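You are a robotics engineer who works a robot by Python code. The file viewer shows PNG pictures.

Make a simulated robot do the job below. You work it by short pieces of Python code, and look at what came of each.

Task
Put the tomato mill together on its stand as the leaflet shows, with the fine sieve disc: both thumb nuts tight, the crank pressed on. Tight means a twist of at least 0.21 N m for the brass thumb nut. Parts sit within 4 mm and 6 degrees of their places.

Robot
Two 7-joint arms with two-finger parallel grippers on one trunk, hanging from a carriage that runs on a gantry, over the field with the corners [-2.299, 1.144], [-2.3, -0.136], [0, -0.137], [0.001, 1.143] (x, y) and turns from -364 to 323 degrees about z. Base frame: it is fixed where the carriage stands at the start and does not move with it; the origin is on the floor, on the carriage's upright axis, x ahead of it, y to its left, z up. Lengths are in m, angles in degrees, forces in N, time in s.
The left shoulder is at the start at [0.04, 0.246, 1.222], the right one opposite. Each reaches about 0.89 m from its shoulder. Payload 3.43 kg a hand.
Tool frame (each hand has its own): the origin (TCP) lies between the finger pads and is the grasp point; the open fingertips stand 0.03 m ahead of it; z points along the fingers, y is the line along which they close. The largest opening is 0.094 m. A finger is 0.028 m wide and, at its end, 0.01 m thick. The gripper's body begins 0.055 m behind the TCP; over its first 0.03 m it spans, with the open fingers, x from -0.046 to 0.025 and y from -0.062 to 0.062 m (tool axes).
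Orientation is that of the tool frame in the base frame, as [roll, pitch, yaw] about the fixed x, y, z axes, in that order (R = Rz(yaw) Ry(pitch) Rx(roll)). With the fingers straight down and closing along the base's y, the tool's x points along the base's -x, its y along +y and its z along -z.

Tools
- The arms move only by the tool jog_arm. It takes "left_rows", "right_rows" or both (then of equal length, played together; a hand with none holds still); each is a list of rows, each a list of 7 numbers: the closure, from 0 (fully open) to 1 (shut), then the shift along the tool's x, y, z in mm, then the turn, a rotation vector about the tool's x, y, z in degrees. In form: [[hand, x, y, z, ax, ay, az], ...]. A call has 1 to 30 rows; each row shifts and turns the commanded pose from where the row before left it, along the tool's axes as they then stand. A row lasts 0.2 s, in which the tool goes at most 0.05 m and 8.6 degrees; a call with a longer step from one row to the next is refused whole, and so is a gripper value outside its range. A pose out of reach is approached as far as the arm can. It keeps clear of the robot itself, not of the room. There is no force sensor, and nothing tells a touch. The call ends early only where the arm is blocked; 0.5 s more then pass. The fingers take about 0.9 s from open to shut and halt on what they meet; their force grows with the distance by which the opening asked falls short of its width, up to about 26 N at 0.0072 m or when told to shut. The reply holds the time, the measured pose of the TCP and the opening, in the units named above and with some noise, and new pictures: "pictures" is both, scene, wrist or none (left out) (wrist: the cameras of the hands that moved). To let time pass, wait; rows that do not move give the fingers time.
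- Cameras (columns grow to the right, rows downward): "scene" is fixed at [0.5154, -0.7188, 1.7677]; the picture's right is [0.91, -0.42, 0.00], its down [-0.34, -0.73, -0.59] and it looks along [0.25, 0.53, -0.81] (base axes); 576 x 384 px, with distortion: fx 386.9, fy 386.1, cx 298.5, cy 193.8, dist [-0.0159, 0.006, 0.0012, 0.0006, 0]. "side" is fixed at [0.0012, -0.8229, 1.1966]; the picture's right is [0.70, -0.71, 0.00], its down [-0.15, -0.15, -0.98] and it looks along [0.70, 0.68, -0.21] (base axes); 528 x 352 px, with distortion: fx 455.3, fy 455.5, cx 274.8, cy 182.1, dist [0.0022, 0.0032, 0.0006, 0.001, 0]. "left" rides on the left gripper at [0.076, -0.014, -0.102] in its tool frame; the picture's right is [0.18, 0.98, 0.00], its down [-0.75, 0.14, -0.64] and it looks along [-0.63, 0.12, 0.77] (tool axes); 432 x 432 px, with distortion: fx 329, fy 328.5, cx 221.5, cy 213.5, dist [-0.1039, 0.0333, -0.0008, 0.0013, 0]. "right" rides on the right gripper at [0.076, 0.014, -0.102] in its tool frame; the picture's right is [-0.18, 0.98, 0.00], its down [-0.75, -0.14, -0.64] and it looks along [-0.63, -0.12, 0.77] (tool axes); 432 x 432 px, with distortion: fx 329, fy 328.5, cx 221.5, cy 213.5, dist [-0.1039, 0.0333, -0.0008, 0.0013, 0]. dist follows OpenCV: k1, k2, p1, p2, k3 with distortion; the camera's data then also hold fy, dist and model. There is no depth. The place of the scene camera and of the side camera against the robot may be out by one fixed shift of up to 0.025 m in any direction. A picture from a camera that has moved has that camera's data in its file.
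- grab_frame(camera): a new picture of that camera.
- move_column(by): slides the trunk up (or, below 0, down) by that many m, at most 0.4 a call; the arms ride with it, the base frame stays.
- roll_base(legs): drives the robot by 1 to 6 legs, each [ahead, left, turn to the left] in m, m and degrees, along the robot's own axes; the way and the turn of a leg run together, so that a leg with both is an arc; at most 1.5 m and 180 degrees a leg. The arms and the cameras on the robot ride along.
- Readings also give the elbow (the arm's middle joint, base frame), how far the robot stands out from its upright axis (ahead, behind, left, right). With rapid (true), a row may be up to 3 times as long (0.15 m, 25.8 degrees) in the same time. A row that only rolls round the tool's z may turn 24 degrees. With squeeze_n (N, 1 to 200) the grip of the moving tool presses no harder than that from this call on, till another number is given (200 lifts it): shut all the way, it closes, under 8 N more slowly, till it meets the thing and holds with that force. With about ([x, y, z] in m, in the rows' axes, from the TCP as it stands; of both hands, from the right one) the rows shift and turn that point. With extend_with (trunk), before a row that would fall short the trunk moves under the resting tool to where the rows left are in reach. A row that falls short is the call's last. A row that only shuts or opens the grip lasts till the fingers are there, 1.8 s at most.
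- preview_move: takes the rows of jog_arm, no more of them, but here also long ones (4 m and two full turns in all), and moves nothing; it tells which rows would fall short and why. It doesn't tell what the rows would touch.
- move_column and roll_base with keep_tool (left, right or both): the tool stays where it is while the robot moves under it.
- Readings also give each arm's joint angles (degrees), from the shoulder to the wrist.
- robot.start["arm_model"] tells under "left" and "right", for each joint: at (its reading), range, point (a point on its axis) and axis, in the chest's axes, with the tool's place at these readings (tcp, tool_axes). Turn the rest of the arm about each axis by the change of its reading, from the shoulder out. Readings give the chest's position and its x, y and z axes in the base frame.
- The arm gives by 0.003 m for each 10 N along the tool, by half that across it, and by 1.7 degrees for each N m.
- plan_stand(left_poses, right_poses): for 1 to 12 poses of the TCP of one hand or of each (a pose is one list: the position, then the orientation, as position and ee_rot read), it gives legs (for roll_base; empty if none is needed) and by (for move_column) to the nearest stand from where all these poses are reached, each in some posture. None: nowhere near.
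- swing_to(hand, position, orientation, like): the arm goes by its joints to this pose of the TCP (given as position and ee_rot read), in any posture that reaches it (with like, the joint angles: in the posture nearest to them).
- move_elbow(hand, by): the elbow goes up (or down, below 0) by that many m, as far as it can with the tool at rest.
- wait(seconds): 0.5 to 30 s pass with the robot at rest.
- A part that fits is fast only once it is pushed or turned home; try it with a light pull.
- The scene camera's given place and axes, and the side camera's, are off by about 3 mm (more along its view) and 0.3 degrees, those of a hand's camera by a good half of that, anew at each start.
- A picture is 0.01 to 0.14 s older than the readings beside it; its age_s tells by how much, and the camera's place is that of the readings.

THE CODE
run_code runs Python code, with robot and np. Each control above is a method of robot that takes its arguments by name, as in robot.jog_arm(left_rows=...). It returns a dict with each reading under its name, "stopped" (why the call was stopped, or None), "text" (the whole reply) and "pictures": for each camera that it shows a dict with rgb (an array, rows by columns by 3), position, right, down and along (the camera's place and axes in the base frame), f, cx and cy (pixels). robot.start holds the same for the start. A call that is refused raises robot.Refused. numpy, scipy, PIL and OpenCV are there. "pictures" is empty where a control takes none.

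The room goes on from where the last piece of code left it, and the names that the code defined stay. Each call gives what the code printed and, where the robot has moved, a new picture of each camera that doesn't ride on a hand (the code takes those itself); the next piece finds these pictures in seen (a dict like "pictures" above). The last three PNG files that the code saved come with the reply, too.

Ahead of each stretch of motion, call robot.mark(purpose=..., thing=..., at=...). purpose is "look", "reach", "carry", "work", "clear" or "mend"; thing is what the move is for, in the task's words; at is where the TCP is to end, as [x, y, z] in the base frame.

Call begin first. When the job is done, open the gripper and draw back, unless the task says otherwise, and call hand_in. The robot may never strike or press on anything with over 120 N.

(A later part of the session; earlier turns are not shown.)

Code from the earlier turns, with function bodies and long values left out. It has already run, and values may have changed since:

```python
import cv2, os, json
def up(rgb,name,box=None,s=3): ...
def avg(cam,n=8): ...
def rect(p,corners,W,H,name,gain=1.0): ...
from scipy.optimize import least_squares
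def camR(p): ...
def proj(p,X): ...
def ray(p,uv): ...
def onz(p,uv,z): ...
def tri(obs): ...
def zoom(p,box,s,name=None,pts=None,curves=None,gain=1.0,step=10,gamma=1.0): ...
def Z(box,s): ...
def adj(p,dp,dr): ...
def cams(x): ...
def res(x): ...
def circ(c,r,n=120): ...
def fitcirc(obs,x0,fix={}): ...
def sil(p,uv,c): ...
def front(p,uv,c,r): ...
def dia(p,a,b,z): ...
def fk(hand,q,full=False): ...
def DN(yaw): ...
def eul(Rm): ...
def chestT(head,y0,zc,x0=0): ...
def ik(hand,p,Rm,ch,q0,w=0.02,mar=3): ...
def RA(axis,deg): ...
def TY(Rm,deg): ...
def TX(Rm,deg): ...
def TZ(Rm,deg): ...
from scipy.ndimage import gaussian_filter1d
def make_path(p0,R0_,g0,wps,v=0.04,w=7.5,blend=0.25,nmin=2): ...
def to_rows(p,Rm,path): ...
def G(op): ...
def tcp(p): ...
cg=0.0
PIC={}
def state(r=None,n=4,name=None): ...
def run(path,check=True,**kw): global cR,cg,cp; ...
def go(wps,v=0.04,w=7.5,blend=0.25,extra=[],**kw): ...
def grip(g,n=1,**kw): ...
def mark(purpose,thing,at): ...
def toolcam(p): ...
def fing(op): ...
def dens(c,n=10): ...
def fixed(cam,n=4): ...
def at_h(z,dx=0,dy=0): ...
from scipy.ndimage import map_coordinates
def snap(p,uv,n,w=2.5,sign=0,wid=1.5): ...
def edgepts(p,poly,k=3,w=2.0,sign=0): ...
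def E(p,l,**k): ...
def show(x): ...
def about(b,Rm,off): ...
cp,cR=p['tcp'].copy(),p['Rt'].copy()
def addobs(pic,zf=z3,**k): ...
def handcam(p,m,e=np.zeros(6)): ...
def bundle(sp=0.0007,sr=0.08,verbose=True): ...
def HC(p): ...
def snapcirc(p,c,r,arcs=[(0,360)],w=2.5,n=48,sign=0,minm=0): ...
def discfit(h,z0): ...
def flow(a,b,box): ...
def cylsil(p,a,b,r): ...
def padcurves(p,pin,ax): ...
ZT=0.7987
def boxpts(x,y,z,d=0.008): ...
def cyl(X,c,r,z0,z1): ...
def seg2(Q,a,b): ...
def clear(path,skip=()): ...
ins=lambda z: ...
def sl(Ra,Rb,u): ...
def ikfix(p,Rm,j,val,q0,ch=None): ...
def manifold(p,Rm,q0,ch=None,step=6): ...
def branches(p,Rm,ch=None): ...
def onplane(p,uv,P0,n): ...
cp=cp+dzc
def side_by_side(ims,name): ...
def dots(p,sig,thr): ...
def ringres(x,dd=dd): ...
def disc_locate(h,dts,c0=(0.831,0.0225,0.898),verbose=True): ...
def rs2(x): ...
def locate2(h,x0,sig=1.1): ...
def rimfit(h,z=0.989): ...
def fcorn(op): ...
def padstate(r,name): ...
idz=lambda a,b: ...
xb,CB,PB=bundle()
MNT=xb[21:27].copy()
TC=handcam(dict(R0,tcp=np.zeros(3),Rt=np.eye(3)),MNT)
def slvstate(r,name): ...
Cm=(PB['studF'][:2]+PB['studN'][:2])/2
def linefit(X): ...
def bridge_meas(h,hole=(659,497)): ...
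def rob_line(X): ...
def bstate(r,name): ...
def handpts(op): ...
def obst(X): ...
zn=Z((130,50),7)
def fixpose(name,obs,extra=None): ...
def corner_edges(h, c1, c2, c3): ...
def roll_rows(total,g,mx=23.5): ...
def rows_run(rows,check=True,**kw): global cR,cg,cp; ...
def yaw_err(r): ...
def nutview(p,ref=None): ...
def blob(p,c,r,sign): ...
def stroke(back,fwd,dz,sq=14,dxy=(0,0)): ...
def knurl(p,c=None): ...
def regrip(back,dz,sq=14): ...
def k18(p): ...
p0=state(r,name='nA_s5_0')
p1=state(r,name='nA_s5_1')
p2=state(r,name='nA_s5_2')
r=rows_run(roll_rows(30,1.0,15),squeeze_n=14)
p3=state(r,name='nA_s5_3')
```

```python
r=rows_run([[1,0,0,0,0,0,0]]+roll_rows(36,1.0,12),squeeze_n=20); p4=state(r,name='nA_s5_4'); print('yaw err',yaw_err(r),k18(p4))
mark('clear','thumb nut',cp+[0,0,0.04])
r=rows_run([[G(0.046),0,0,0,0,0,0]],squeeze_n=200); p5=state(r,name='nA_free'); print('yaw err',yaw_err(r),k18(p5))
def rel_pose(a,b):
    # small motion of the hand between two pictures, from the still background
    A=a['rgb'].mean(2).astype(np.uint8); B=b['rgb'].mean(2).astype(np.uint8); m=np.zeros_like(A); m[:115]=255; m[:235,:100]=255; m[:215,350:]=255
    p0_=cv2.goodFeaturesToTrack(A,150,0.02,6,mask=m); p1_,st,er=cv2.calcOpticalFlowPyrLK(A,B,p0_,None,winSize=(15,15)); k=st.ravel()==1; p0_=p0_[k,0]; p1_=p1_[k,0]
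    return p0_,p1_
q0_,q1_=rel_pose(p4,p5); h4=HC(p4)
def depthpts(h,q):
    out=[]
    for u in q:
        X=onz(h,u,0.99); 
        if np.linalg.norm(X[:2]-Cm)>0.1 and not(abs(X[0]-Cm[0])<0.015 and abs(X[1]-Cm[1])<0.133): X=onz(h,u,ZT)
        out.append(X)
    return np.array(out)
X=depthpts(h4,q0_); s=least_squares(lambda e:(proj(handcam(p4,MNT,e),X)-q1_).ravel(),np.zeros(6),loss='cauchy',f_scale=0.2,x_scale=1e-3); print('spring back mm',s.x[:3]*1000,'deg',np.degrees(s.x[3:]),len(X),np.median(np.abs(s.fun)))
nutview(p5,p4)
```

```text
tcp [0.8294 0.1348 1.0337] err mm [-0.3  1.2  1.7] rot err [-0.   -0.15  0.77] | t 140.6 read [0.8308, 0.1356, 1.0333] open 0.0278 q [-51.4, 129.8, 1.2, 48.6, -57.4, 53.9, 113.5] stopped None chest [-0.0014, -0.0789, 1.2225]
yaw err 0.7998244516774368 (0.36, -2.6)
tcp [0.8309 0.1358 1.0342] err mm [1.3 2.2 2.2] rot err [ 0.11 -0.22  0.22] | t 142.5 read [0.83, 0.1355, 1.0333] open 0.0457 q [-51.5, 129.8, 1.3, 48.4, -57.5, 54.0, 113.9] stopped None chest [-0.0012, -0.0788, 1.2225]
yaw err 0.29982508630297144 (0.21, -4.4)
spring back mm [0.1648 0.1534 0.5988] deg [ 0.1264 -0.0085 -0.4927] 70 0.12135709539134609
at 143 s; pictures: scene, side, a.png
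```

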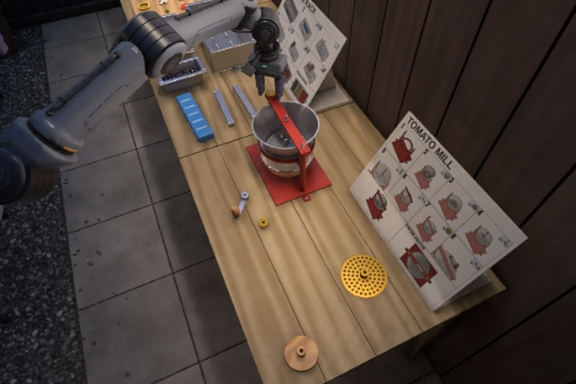

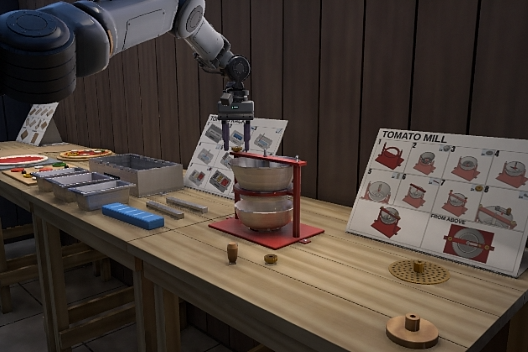

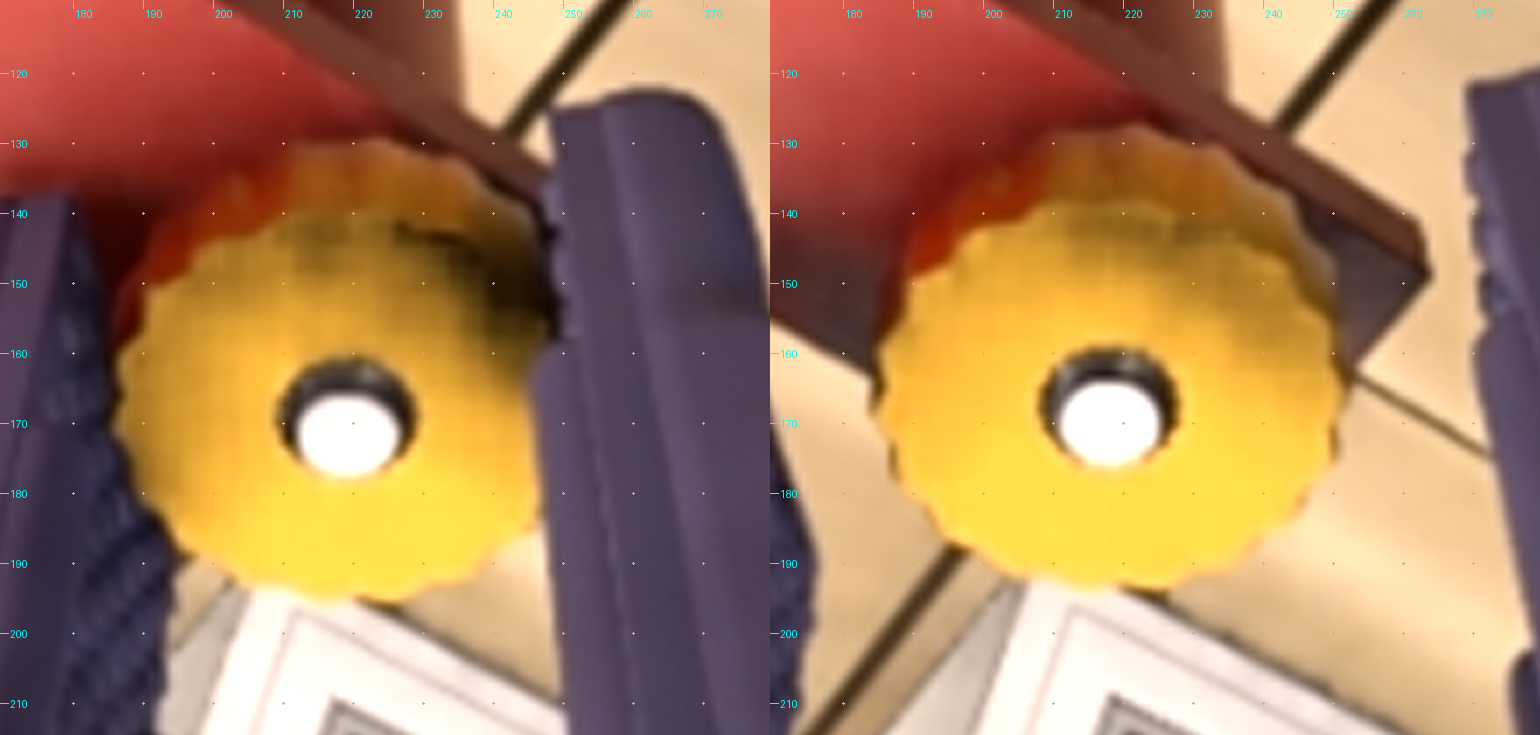

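```python
print(np.degrees(np.arctan2(cR[1,0],cR[0,0])))
nB=PB['nutB'].copy(); RnB=DN(0); off=np.array([0.001,0.0015,0.002])
az0=np.degrees(np.arctan2(cR[1,0],cR[0,0]))
wp=[(cp+[0,0,0.04],DN(az0+12),G(0.05)),([0.69,-0.12,1.06],DN(-50),G(0.052)),(np.array([nB[0],nB[1],0.88])-off,RnB,G(0.052))]
path=make_path(cp,cR,cg,wp,blend=0.4,w=8); clear(path); print(len(path))
print(robot.preview_move(right_rows=to_rows(cp,cR,path))['text'])
```

```text
-136.00000000000009
{('fing', 'hopper'): (0.0182, 0), ('fing', 'postF'): (0.0192, 0), ('fing', 'bridge'): (0.0092, 0), ('fing', 'shaft'): (0.0217, 5)}
20
every row is in reach
at 143 s; pictures: scene, side
```

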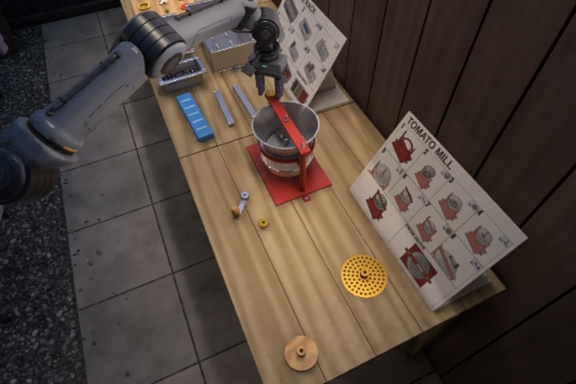

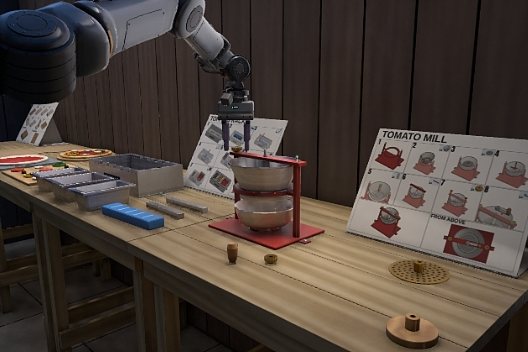

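```python
print(np.array([x[0] for x in path[:4]]))
mark('reach','thumb nut',[nB[0],nB[1],0.8325])
r=run(path)
p=state(r,name='nB_pre'); h=HC(p)
zoom(h,(130,50,310,200),7,'a.png',step=10,pts=proj(h,[nB]))
d=fixed('side',8); zoom(d,(215,125,320,175),12,'b.png',gain=1.3,step=5)
```

```text
[[0.8296 0.1335 1.0382]
 [0.8288 0.132  1.0556]
 [0.8223 0.1203 1.0689]
 [0.8095 0.0969 1.0702]]
tcp [ 0.6799 -0.1505  0.8773] err mm [ 1.4  1.2 -0.7] rot err [ 0.03 -0.21  0.04] | t 147.0 read [0.6787, -0.1508, 0.8778] open 0.0518 q [13.3, 123.2, -76.3, 107.7, -25.7, 16.3, -17.2] stopped None chest [-0.001, -0.08, 1.2213]
at 147 s; pictures: scene, side, a.png, b.png
```

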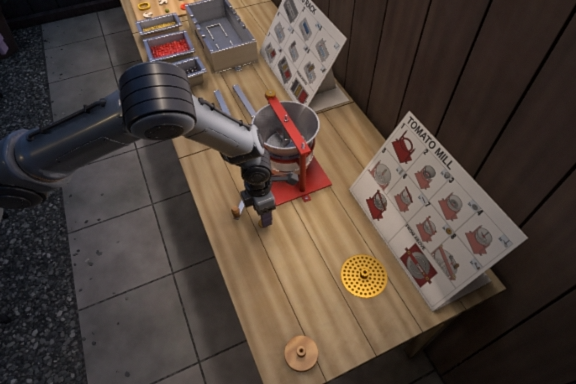

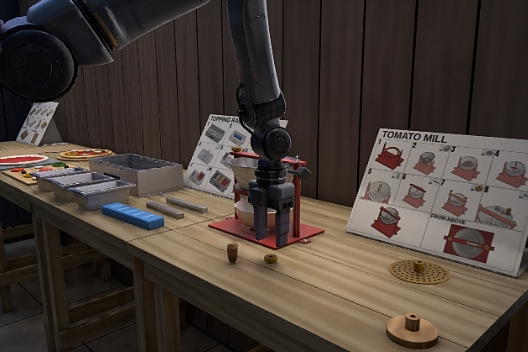

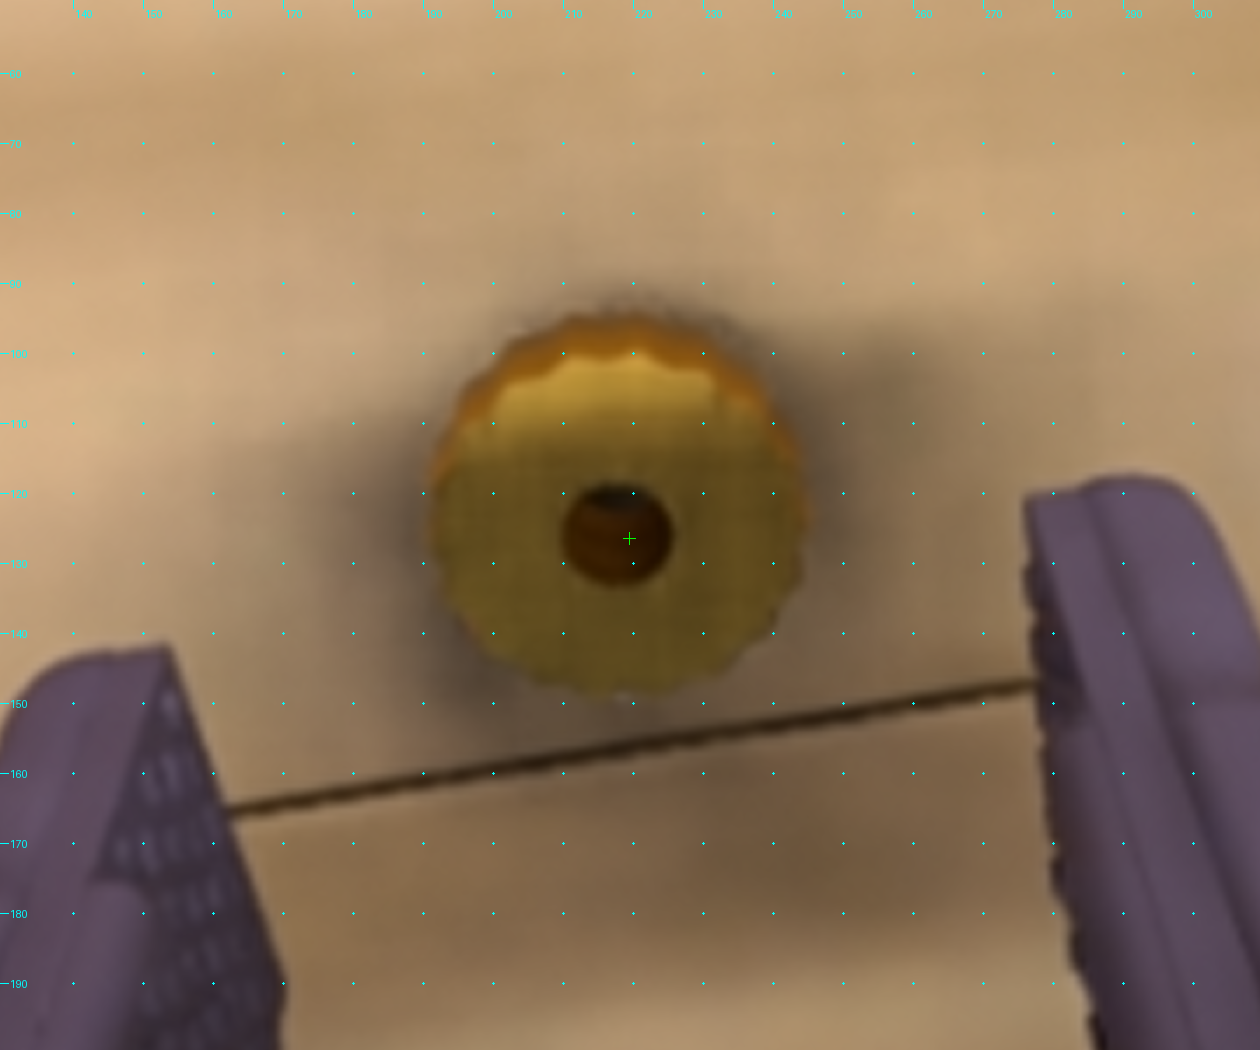

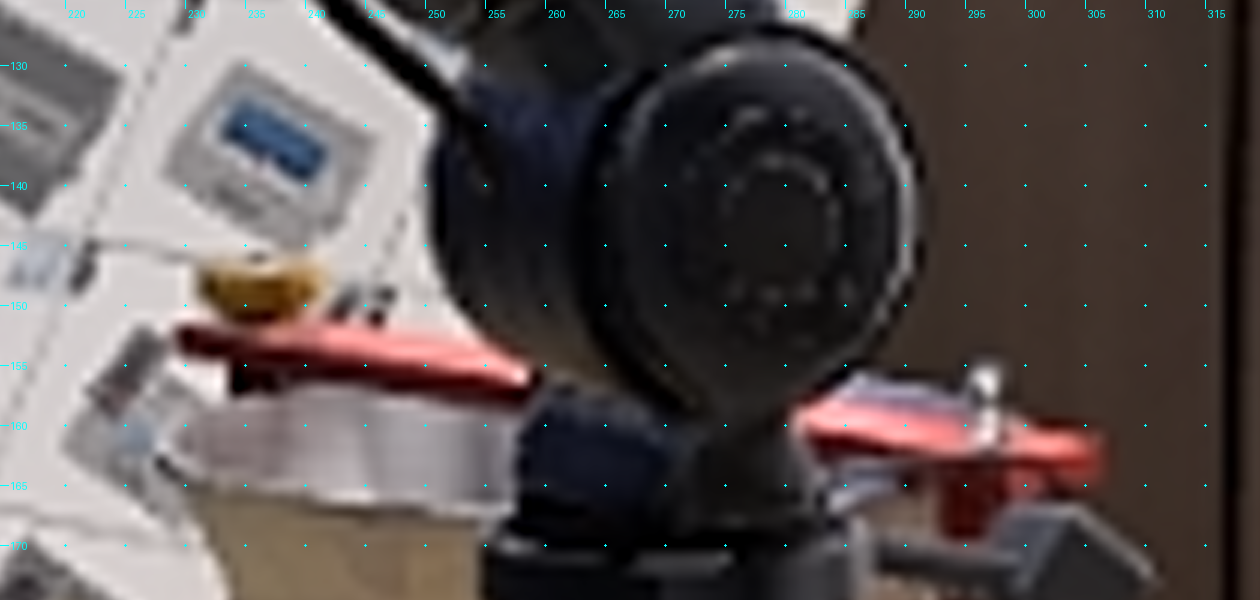

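```python
h=HC(PIC['nB_pre']); nX=onz(h,zn(617,535),0.8133); print(nX)
t=cp+np.array([nX[0],nX[1],0.8325])-h['tcp']
path=make_path(cp,cR,cg,[(t,RnB,G(0.044))],v=0.022); clear(path)
mark('reach','thumb nut',t)
r=run(path+[(t,RnB,1.0)])
p=state(r,name='nB_grip'); h=HC(p)
zoom(h,(130,90,310,240),6,'a.png',step=10,pts=proj(h,[nX]))
sN=PB['studN'].copy(); Rn2=DN(125)
wp=[(t+[0,0,0.10],DN(15),1.0),(t+[0.02,0.005,0.225],DN(60),1.0),(np.array([sN[0],sN[1],1.072])-off,Rn2,1.0)]
path=make_path(cp,cR,cg,wp,blend=0.4,w=8); clear(path); print(len(path),robot.preview_move(right_rows=to_rows(cp,cR,path))['text'])
```

```text
[ 0.68   -0.1493  0.8133]
{('fing', 'table'): (0.0045, 4)}
tcp [ 0.6818 -0.15    0.8364] err mm [3.1 0.5 3.2] rot err [-0.02 -0.1   0.07] | t 148.7 read [0.6805, -0.1499, 0.8348] open 0.0270 q [12.4, 116.9, -77.4, 104.0, -24.3, 13.6, -17.4] stopped None chest [-0.001, -0.0802, 1.2213]
{('fing', 'table'): (0.014, 0), ('fing', 'postN'): (0.0226, 16)}
19 every row is in reach
at 149 s; pictures: scene, side, a.png
```

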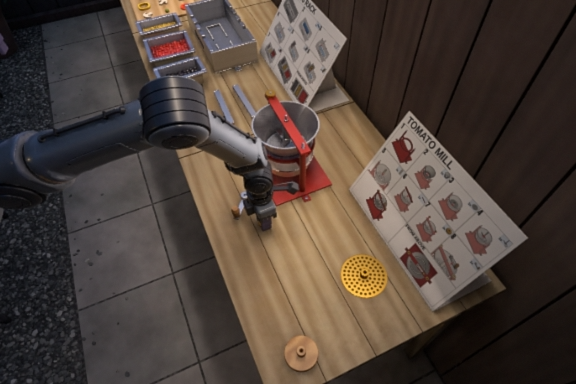

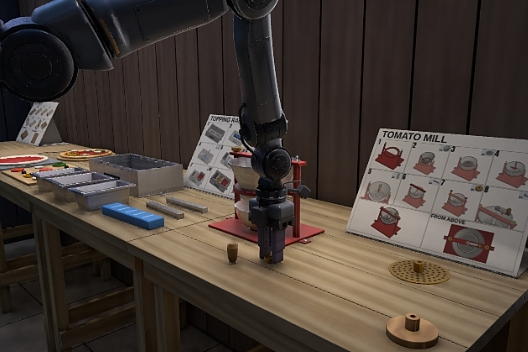

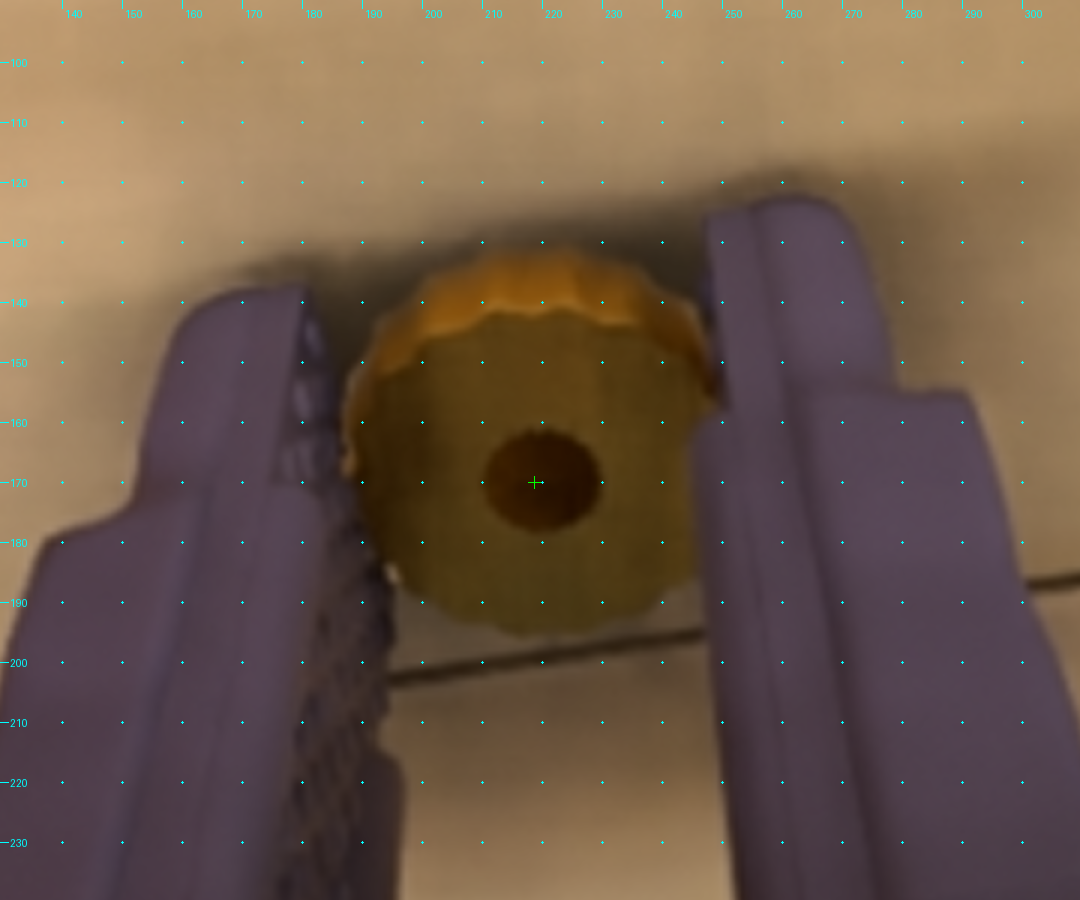

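```python
print(cp, cg, len(path))
print(path[-1])
mark('carry','thumb nut',[0.8309,-0.0901,1.04])
r=run(path)
state(r,name='nB_h')
```

```text
[ 0.6787 -0.1505  0.8332] 1.0 19
(array([ 0.8299, -0.0916,  1.07  ]), array([[-0.5736,  0.8192,  0.    ],
       [ 0.8192,  0.5736,  0.    ],
       [ 0.    ,  0.    , -1.    ]]), 1.0)
tcp [ 0.8303 -0.0897  1.072 ] err mm [0.4 1.9 2. ] rot err [0.03 0.11 0.22] | t 152.9 read [0.8317, -0.0914, 1.0702] open 0.0271 q [-14.4, 134.5, -57.0, 76.1, -17.6, 56.2, -134.7] stopped None chest [-0.001, -0.0801, 1.2213]
at 153 s; pictures: scene, side
```

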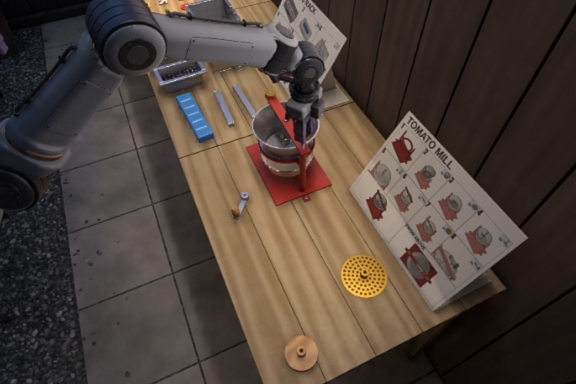

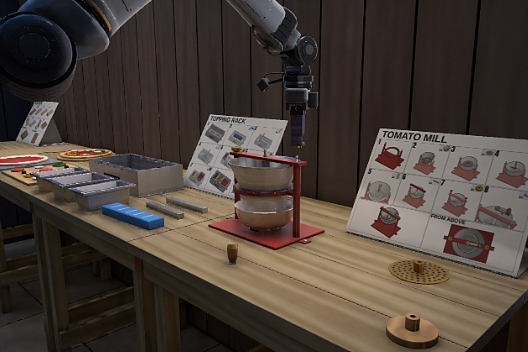

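```python
import inspect
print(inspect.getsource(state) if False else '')
p=PIC['nB_h']
from PIL import Image
h=HC(p)
print(h.keys())
zoom(p,(150,110,290,270),6,'a.png')
s=fixed('side',6)
zoom(s,(275,125,320,175),16,'b.png')
print(list(PIC.keys()))
```

```text
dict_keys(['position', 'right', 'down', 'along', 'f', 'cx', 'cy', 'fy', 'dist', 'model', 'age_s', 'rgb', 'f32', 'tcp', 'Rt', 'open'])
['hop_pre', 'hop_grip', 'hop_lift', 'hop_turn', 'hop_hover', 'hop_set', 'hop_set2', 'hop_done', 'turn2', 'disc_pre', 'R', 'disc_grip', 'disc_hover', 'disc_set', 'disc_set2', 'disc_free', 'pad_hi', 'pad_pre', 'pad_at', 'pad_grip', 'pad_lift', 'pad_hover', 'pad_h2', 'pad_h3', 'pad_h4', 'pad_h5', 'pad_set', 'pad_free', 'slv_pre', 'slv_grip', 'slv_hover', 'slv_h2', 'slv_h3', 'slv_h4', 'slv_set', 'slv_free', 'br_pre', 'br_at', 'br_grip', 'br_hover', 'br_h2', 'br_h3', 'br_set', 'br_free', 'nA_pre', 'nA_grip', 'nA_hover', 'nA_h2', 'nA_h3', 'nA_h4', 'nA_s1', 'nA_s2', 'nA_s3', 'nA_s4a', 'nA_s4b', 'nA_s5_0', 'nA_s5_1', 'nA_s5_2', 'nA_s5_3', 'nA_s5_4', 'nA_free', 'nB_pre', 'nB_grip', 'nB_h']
at 153 s; pictures: a.png, b.png
```

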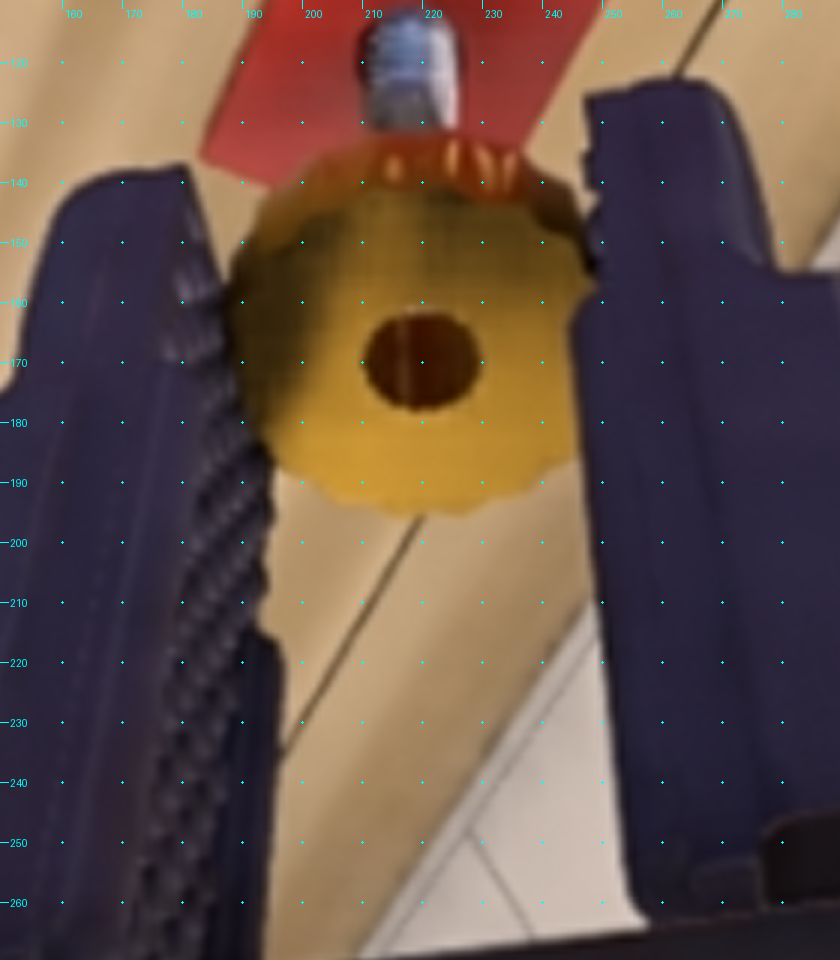

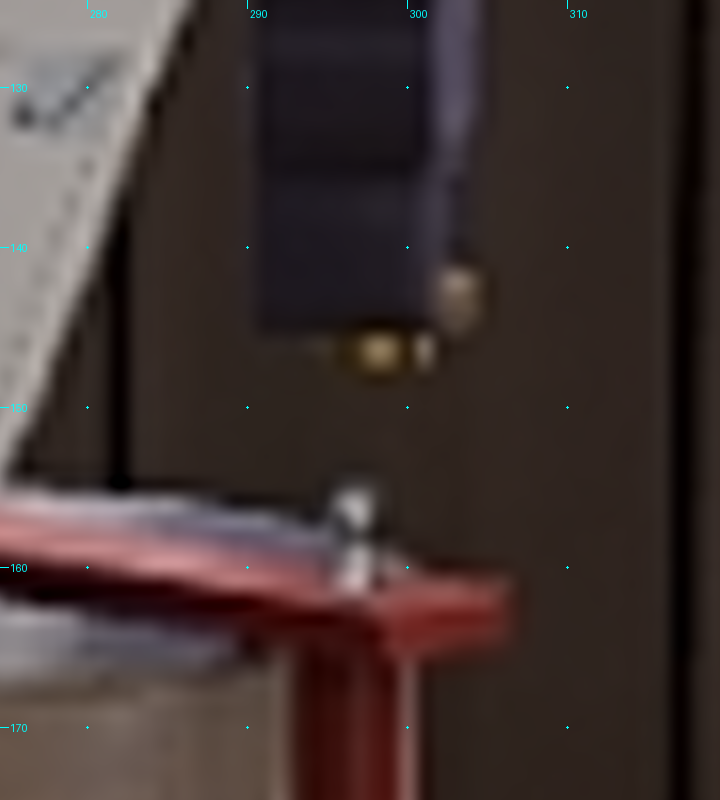

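```python
for n in ['nA_hover','nA_h2','nA_h3','nA_h4','nB_h']:
    h=HC(PIC[n]); print(n,h['tcp'].round(4), h['Rt'][:,0].round(3))
h=HC(PIC['nB_h'])
pts=[proj(h,np.array([0.8309,-0.0901,0.999])),proj(h,np.array([0.8309,-0.0901,1.015]))]
print(pts)
zoom(PIC['nB_h'],(175,85,265,160),11,'a.png',gain=1.3)
zoom(PIC['nA_hover'],(175,85,265,160),11,'b.png',gain=1.3)
import inspect
```

```text
nA_hover [0.8308 0.1352 1.0717] [-0.71   0.704 -0.001]
nA_h2 [0.8298 0.1343 1.0519] [-0.709  0.705 -0.   ]
nA_h3 [0.8291 0.1348 1.0435] [-0.709  0.705 -0.003]
nA_h4 [0.83   0.1349 1.04  ] [-0.71   0.704  0.002]
nB_h [ 0.8303 -0.0897  1.072 ] [-0.577  0.817  0.002]
[array([[220.7805, 119.7363]]), array([[220.6724, 132.6783]])]
at 153 s; pictures: a.png, b.png
```

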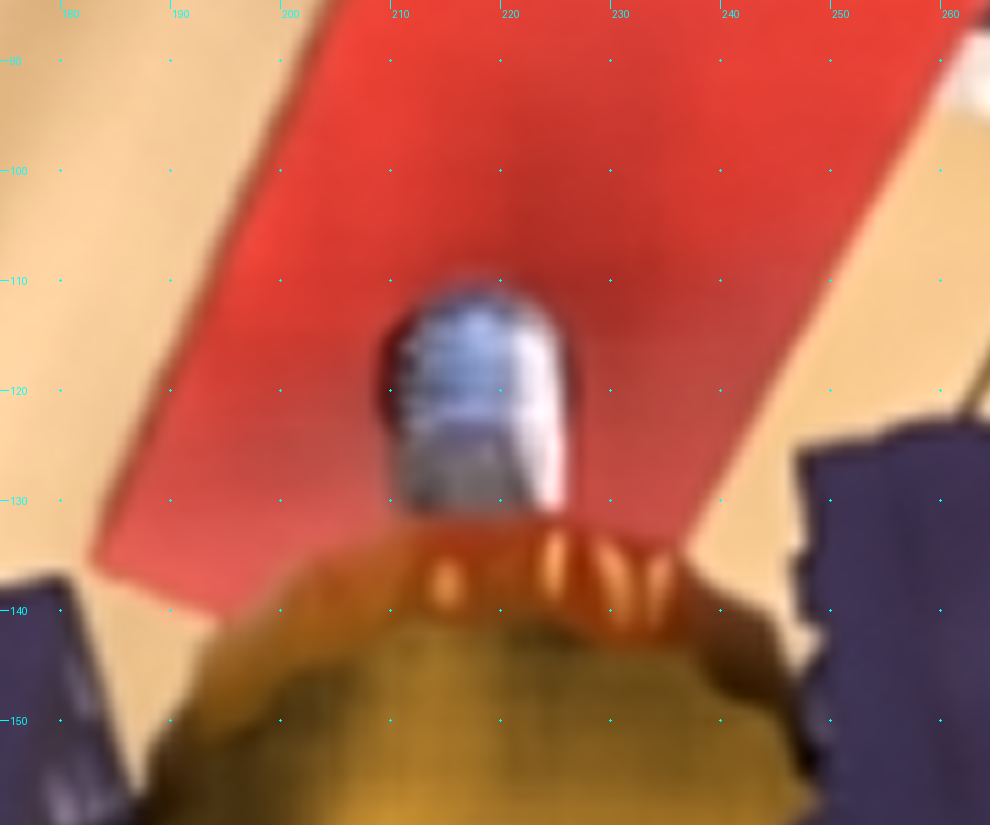

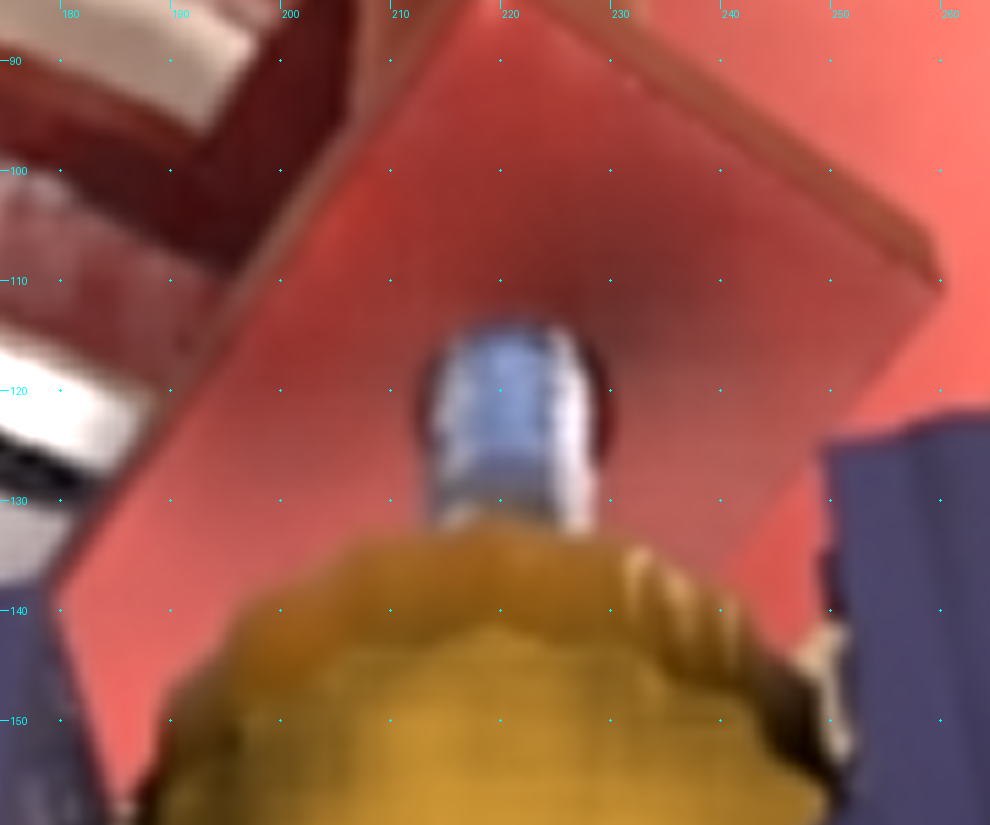

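```python
def nut_off(name,foot,bore,zt):
    h=HC(PIC[name])
    S=np.ravel(onz(h,foot,0.999))
    N=np.ravel(onz(h,bore,h['tcp'][2]-zt))
    print(name,'tcp',h['tcp'].round(4),'stud',S.round(4),'nut',N.round(4),'stud-nut mm',((S-N)[:2]*1000).round(2),'nut in tool',(h['Rt'].T@(N-h['tcp'])*1000).round(2))
    return S,N
S,N=nut_off('nB_h',(217.8,118.7),(220.0,169.6),0.0222)
nut_off('nA_hover',(221.1,121.5),(219.8,171.3),0.0207)
h=HC(PIC['nB_h'])
print(onz(h,(182.8,136),0.999))
zoom(PIC['nA_hover'],(150,110,290,270),6,'a.png')
zoom(PIC['nA_h2'],(150,90,290,250),6,'b.png')
```

```text
nB_h tcp [ 0.8303 -0.0897  1.072 ] stud [ 0.8291 -0.0902  0.999 ] nut [ 0.8309 -0.0905  1.0498] stud-nut mm [-1.78  0.31] nut in tool [-1.09  0.03 22.2 ]
nA_hover tcp [0.8308 0.1352 1.0717] stud [0.8324 0.1343 0.999 ] nut [0.8315 0.1345 1.051 ] stud-nut mm [ 0.89 -0.25] nut in tool [-0.99 -0.03 20.7 ]
[ 0.8152 -0.1083  0.999 ]
at 153 s; pictures: a.png, b.png
```

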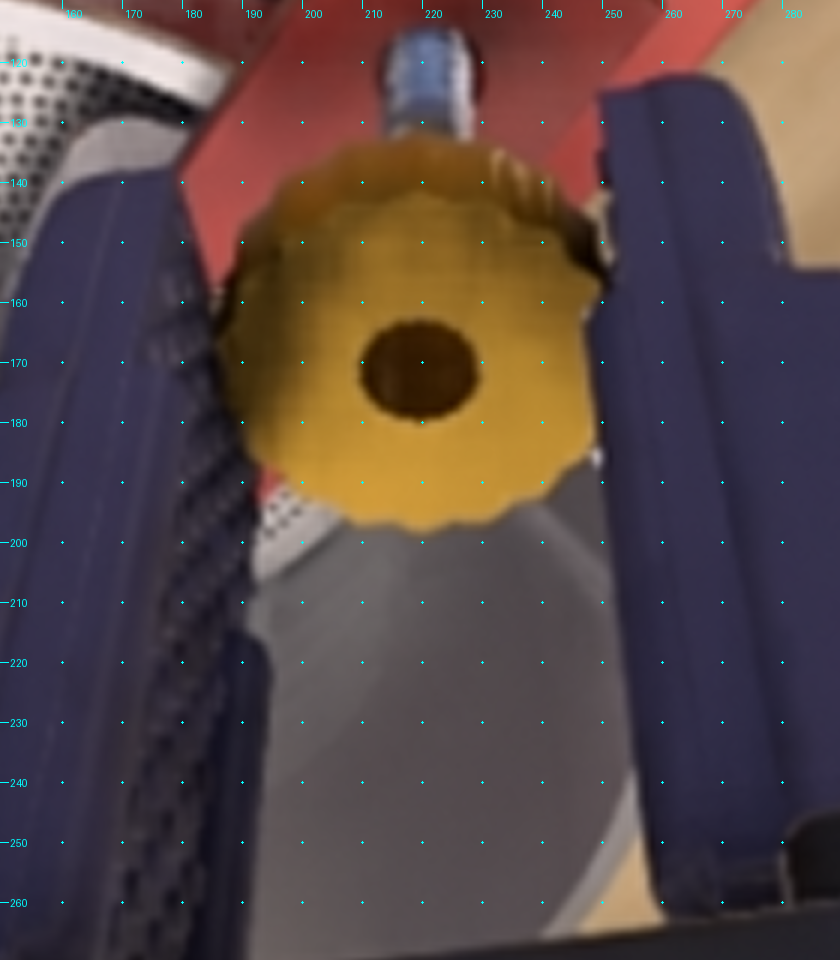

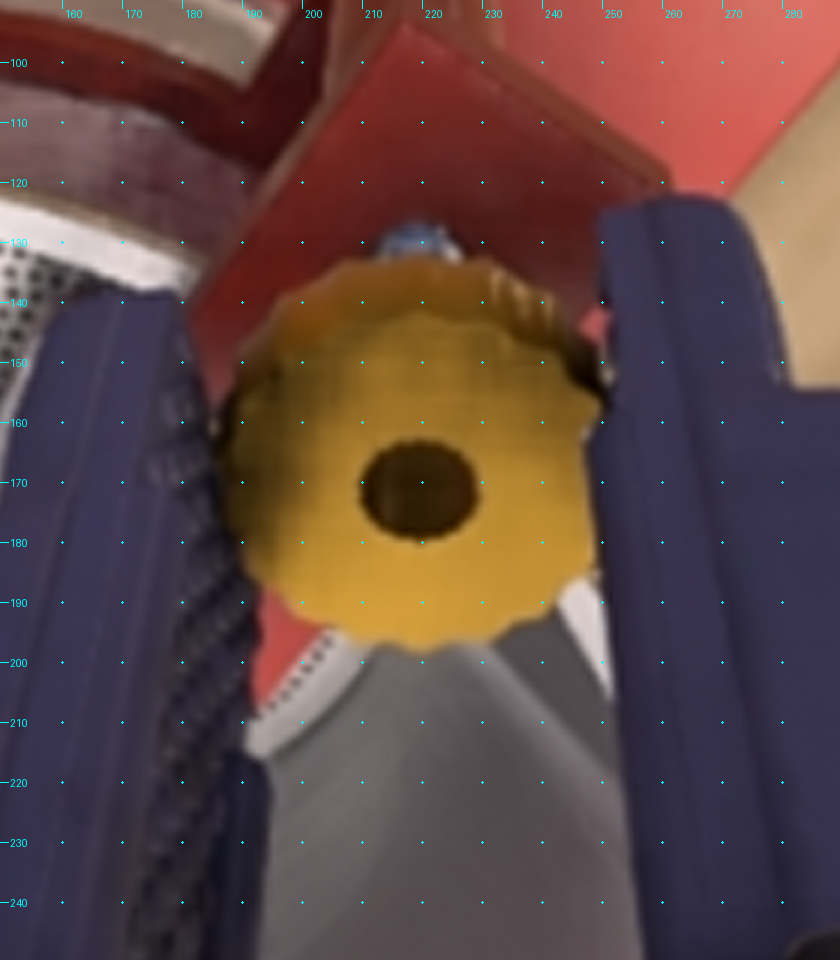

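```python
mark('carry','thumb nut',[0.8295,-0.0897,1.041])
r=go([(cp+np.array([-0.0014,0.0003,-0.018]),cR,1.0)],v=0.008)
state(r,name='nB_h2')
zoom(PIC['nB_h2'],(170,95,270,185),10,'a.png',gain=1.3)
s=fixed('side',6)
zoom(s,(280,135,315,170),20,'b.png',gain=1.5)
```

```text
tcp [ 0.8286 -0.09    1.0518] err mm [ 0.1  1.2 -0.2] rot err [0.05 0.09 0.19] | t 154.2 read [0.8291, -0.0907, 1.053] open 0.0271 q [-14.8, 133.3, -56.7, 77.0, -17.3, 54.1, -134.4] stopped None chest [-0.0011, -0.0801, 1.2213]
at 154 s; pictures: scene, side, a.png, b.png
```

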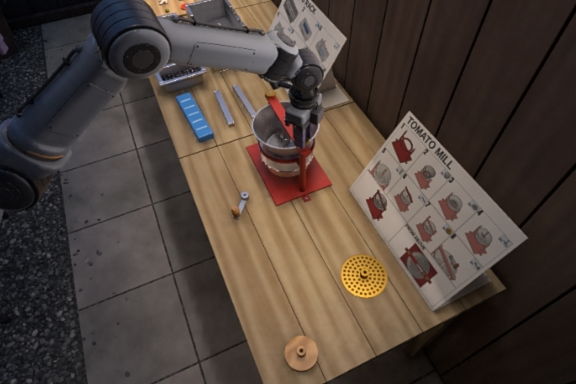

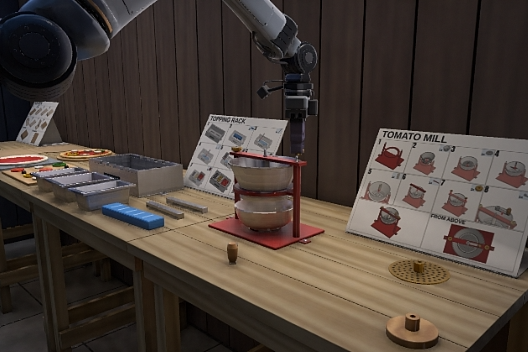

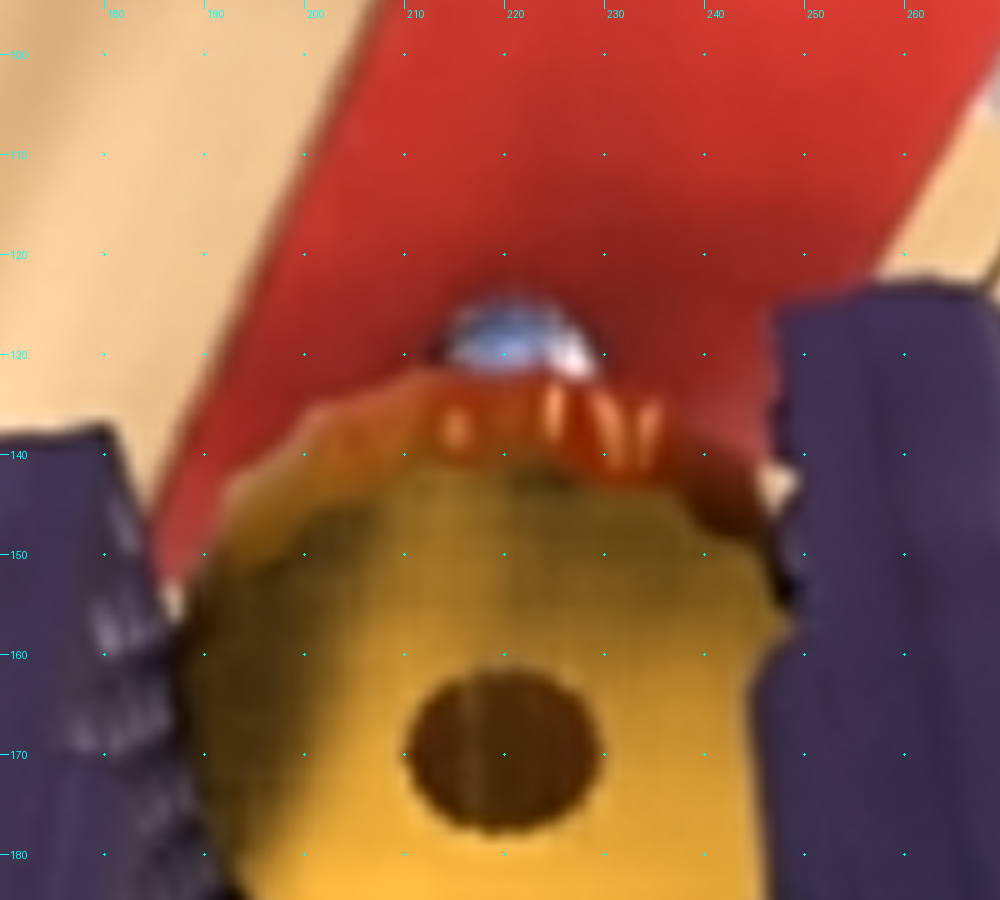

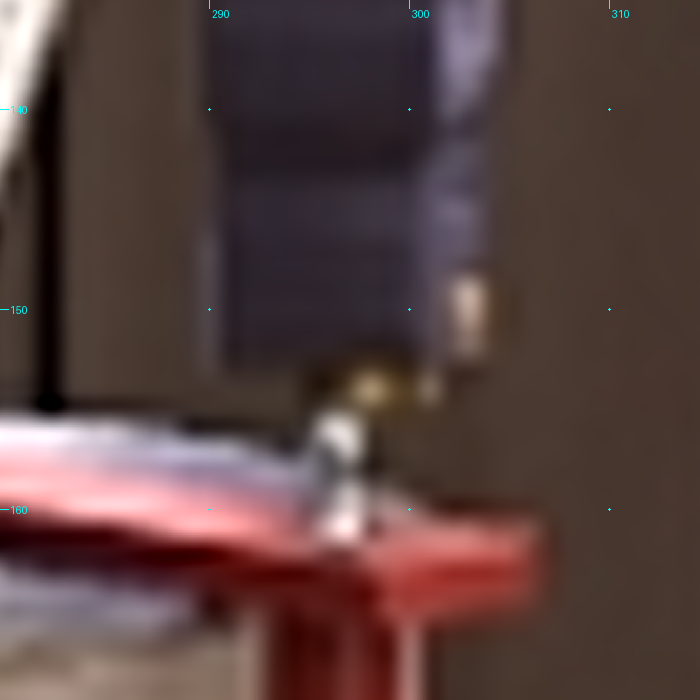

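```python
S,N=nut_off('nB_h2',(221.0,132.7),(220.0,169.6),0.0222)
nut_off('nA_h2',(219.0,136.0),(219.8,171.3),0.0207)
s=fixed('side',12)
a=s['f32'] if 'f32' in s else s['rgb'].astype(float)
np.set_printoptions(linewidth=250)
print('u',np.arange(288,308))
for v in range(146,172):
    print(v,(a[v,288:308].mean(1)).round(0).astype(int))
print('R-B')
for v in range(146,172):
    print(v,(a[v,288:308,0]-a[v,288:308,2]).round(0).astype(int))
zoom(s,(285,140,310,170),28,'b.png',gain=1.5,gamma=0.7)
print(proj(s,np.array([[0.8309,-0.0901,z] for z in (0.96,0.999,1.015,1.03)])))
print(proj(s,N))
```

```text
nB_h2 tcp [ 0.8286 -0.09    1.0518] stud [ 0.8285 -0.0885  0.999 ] nut [ 0.8292 -0.0909  1.0296] stud-nut mm [-0.7   2.41] nut in tool [-1.09  0.03 22.2 ]
nA_h2 tcp [0.8298 0.1343 1.0519] stud [0.8299 0.1338 0.999 ] nut [0.8306 0.1336 1.0312] stud-nut mm [-0.66  0.13] nut in tool [-0.99 -0.03 20.7 ]
u [288 289 290 291 292 293 294 295 296 297 298 299 300 301 302 303 304 305 306 307]
146 [38 39 43 28 30 30 30 31 33 35 38 39 44 57 64 62 45 41 41 41]
147 [38 40 50 27 28 29 29 29 29 31 32 32 39 55 62 59 45 41 41 41]
148 [38 39 49 26 27 29 29 29 30 31 32 33 38 54 58 54 40 40 41 41]
149 [ 38  40  47  27  28  28  28  28  29  31  32  32  39  53  74 108  51  38  41  41]
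150 [ 39  39  47  27  29  29  29  29  29  30  32  33  40  53  67 108  53  37  41  41]
151 [39 39 47 26 28 26 26 26 28 27 28 27 35 51 58 82 47 38 41 41]
152 [38 39 45 25 27 26 26 27 26 24 24 22 27 45 54 68 46 40 41 41]
153 [37 38 43 30 30 30 31 22 20 30 46 32 27 50 36 34 38 41 41 41]
154 [37 37 37 39 37 37 36 21 22 52 93 56 41 69 35 35 39 40 41 41]
155 [34 34 35 35 36 37 36 31 60 65 54 40 37 42 36 37 39 40 41 40]
156 [ 67  31  28  29  29  31  31  52 132 131  46  37  38  37  37  36  38  40  40  40]
157 [127 121 115 109  79  57  36  64  74 123  38  35  39  38  37  36  38  40  40  40]
158 [110  98  99  98 103 106  94  85  55  64  26  35  36  36  36  36  38  40  40  40]
159 [129 117 112 102  97  96  89  77  75 113  67  61  41  33  35  35  37  40  39  39]
160 [139 133 128 118 106  94  86  67  98 138  89  97  82  50  29  30  33  36  38  38]
161 [111 131 131 127 115 101  83  82 129 157  67  86  94  94  88  86  69  66  62  38]
162 [ 17  16  21  39  59  76  82  80  65  72  91  94  94  98 102  97  88  81  56  37]
163 [23 26 27 26 25 24 22 26 36 43 62 78 74 65 56 55 54 56 51 39]
164 [50 41 24 27 28 28 29 29 29 27 29 58 60 59 60 60 58 58 52 40]
165 [78 55 18 27 46 34 21 30 30 30 32 62 64 62 55 49 46 46 43 40]
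166 [58 47 42 43 66 38 16 18 23 36 29 37 74 38 36 35 37 39 39 40]
167 [60 64 74 73 80 37 16 19 21 40 29 28 81 33 34 35 38 39 39 39]
168 [74 76 76 75 80 37 19 24 28 45 35 33 84 33 35 35 37 39 39 38]
169 [72 75 76 75 80 38 21 25 31 47 37 36 88 32 35 35 37 39 38 38]
170 [76 79 78 76 81 38 22 26 32 49 38 40 92 32 34 35 37 39 38 38]
171 [77 80 80 79 84 39 22 26 32 50 39 43 96 31 34 35 37 38 38 38]
R-B
146 [15 12  6  1 -1 -1 -2 -2 -2 -2 -1 -2 -3 -6 -6 -1  8 14 16 17]
147 [15 11  4  0 -1 -1 -1 -1 -1 -1 -1 -1 -2 -4 -4  2 10 15 17 17]
148 [15 11  4  0  0  0 -1 -1 -1  0  0 -1 -2 -2  2 10 15 17 17 17]
149 [15 11  4  0  0  0  0  0 -1  0  0 -1 -1  1 10 20 22 19 17 17]
150 [15 10  4  0  0  0  0  0  0  0  0  0 -1  3 14 25 26 20 18 17]
151 [15 11  5  2  2  2  2  2  2  3  3  3  2  4 13 23 24 20 17 17]
152 [15 12  8  5  5  5  6  6  7 10 12 11  8  8 13 20 21 18 17 17]
153 [16 14 11 10  9 10 10 11 15 21 26 25 20 16 16 18 18 17 17 17]
154 [15 15 14 13 13 13 14 14 18 26 34 34 28 22 19 18 18 17 17 17]
155 [11 12 13 14 14 14 14 12 13 20 27 29 26 22 19 18 17 17 17 17]
156 [ 0  2  4  7  9 10 10  7  6 11 17 20 20 19 18 18 17 17 17 17]
157 [-9 -9 -7 -4 -2  1  2  1  3  7 12 15 17 18 18 17 18 17 17 17]
158 [ 2 -2 -4 -4 -4 -3 -3 -3  1  6 11 14 16 17 18 18 18 18 18 17]
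159 [32 27 24 20 16 11  6  3  4  8 13 16 18 19 20 20 20 20 19 18]
160 [54 53 53 51 47 39 28 18 12 14 20 24 27 28 29 29 29 28 25 21]
161 [55 59 62 64 62 56 46 33 25 26 34 41 45 47 48 48 48 45 37 25]
162 [44 48 54 59 60 58 52 43 38 40 49 58 63 65 66 67 67 62 48 30]
163 [31 37 44 49 52 52 49 46 45 49 57 67 74 76 76 76 74 67 51 31]
164 [15 23 33 40 43 44 45 45 46 49 58 68 74 75 73 70 66 58 44 28]
165 [ 6 13 22 29 33 37 40 42 43 45 53 61 64 61 56 51 47 41 32 23]
166 [10 14 18 22 26 32 37 39 39 42 47 50 48 41 35 31 29 25 22 19]
167 [20 20 21 22 25 31 36 39 39 40 45 45 37 28 23 21 19 19 18 17]
168 [24 24 23 24 27 32 38 41 41 43 47 45 35 25 19 17 17 17 17 17]
169 [24 25 25 26 28 34 40 43 44 46 50 48 37 25 19 17 17 17 17 17]
170 [25 25 26 26 29 34 41 44 46 48 53 52 40 26 19 18 17 18 17 17]
171 [26 26 26 27 30 35 41 45 46 49 55 54 42 27 19 17 17 18 18 17]
[[296.4835 176.9091]
 [296.6469 161.2598]
 [296.715  154.7717]
 [296.7794 148.6528]]
[[296.5694 148.9226]]
at 154 s; pictures: b.png
```

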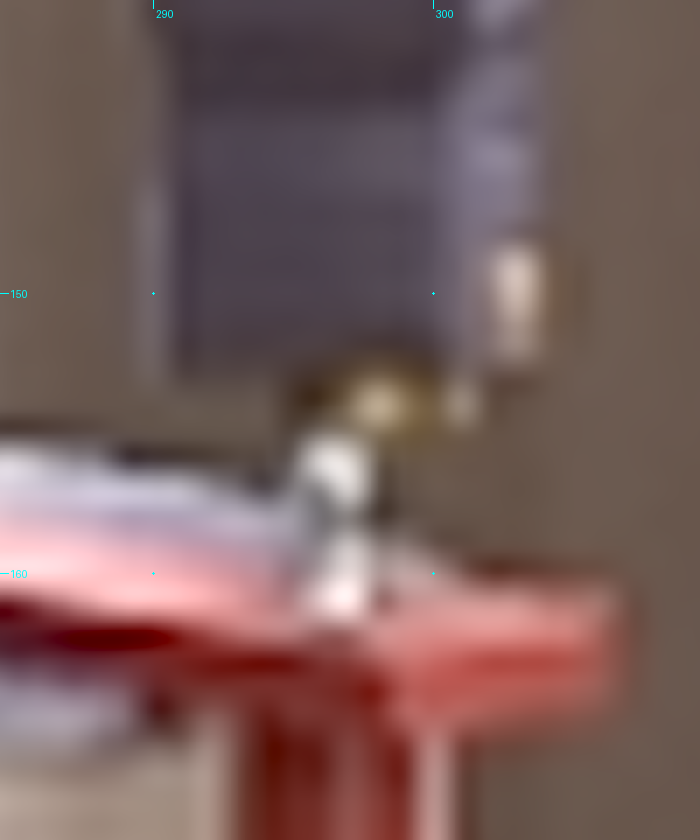

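```python
r=go([(cp+np.array([-0.0006,0.0025,0.0]),cR,1.0)],v=0.008)
state(r,name='nB_h3')
zoom(PIC['nB_h3'],(170,95,270,185),10,'a.png',gain=1.3)
s=fixed('side',12)
a=s['f32']
for v in range(149,158):
    print(v,(a[v,288:308].mean(1)).round(0).astype(int))
zoom(s,(285,140,310,170),28,'b.png',gain=1.5,gamma=0.7)
```

```text
tcp [ 0.8276 -0.0869  1.0541] err mm [-0.4  1.9  2.1] rot err [0.01 0.07 0.19] | t 155.0 read [0.828, -0.0863, 1.0529] open 0.0271 q [-14.9, 133.5, -56.3, 77.3, -17.4, 54.0, -134.1] stopped None chest [-0.001, -0.0801, 1.2213]
149 [41 27 28 28 29 29 29 29 30 31 34 42 56 96 82 56 37 40 41 40]
150 [41 27 28 29 28 28 28 29 30 32 35 43 56 97 70 49 37 41 41 40]
151 [41 25 26 26 25 25 24 26 25 25 27 35 52 88 48 35 37 41 41 41]
152 [40 25 23 23 25 25 24 24 25 27 22 29 46 74 56 45 39 41 41 41]
153 [38 38 38 38 38 39 31 26 50 67 39 62 34 38 36 37 39 41 41 41]
154 [38 38 38 38 37 39 31 27 70 87 50 88 37 37 38 38 39 41 41 41]
155 [34 34 37 36 36 36 35 32 59 77 50 45 39 39 38 38 39 40 41 40]
156 [ 66  32  28  30  29  32  32  45 111 139  60  39  40  38  38  38  39  40  40  40]
157 [123 120 118 115  84  62  38  54  56 123  47  35  39  38  37  37  38  40  40  41]
at 155 s; pictures: scene, side, a.png, b.png
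```

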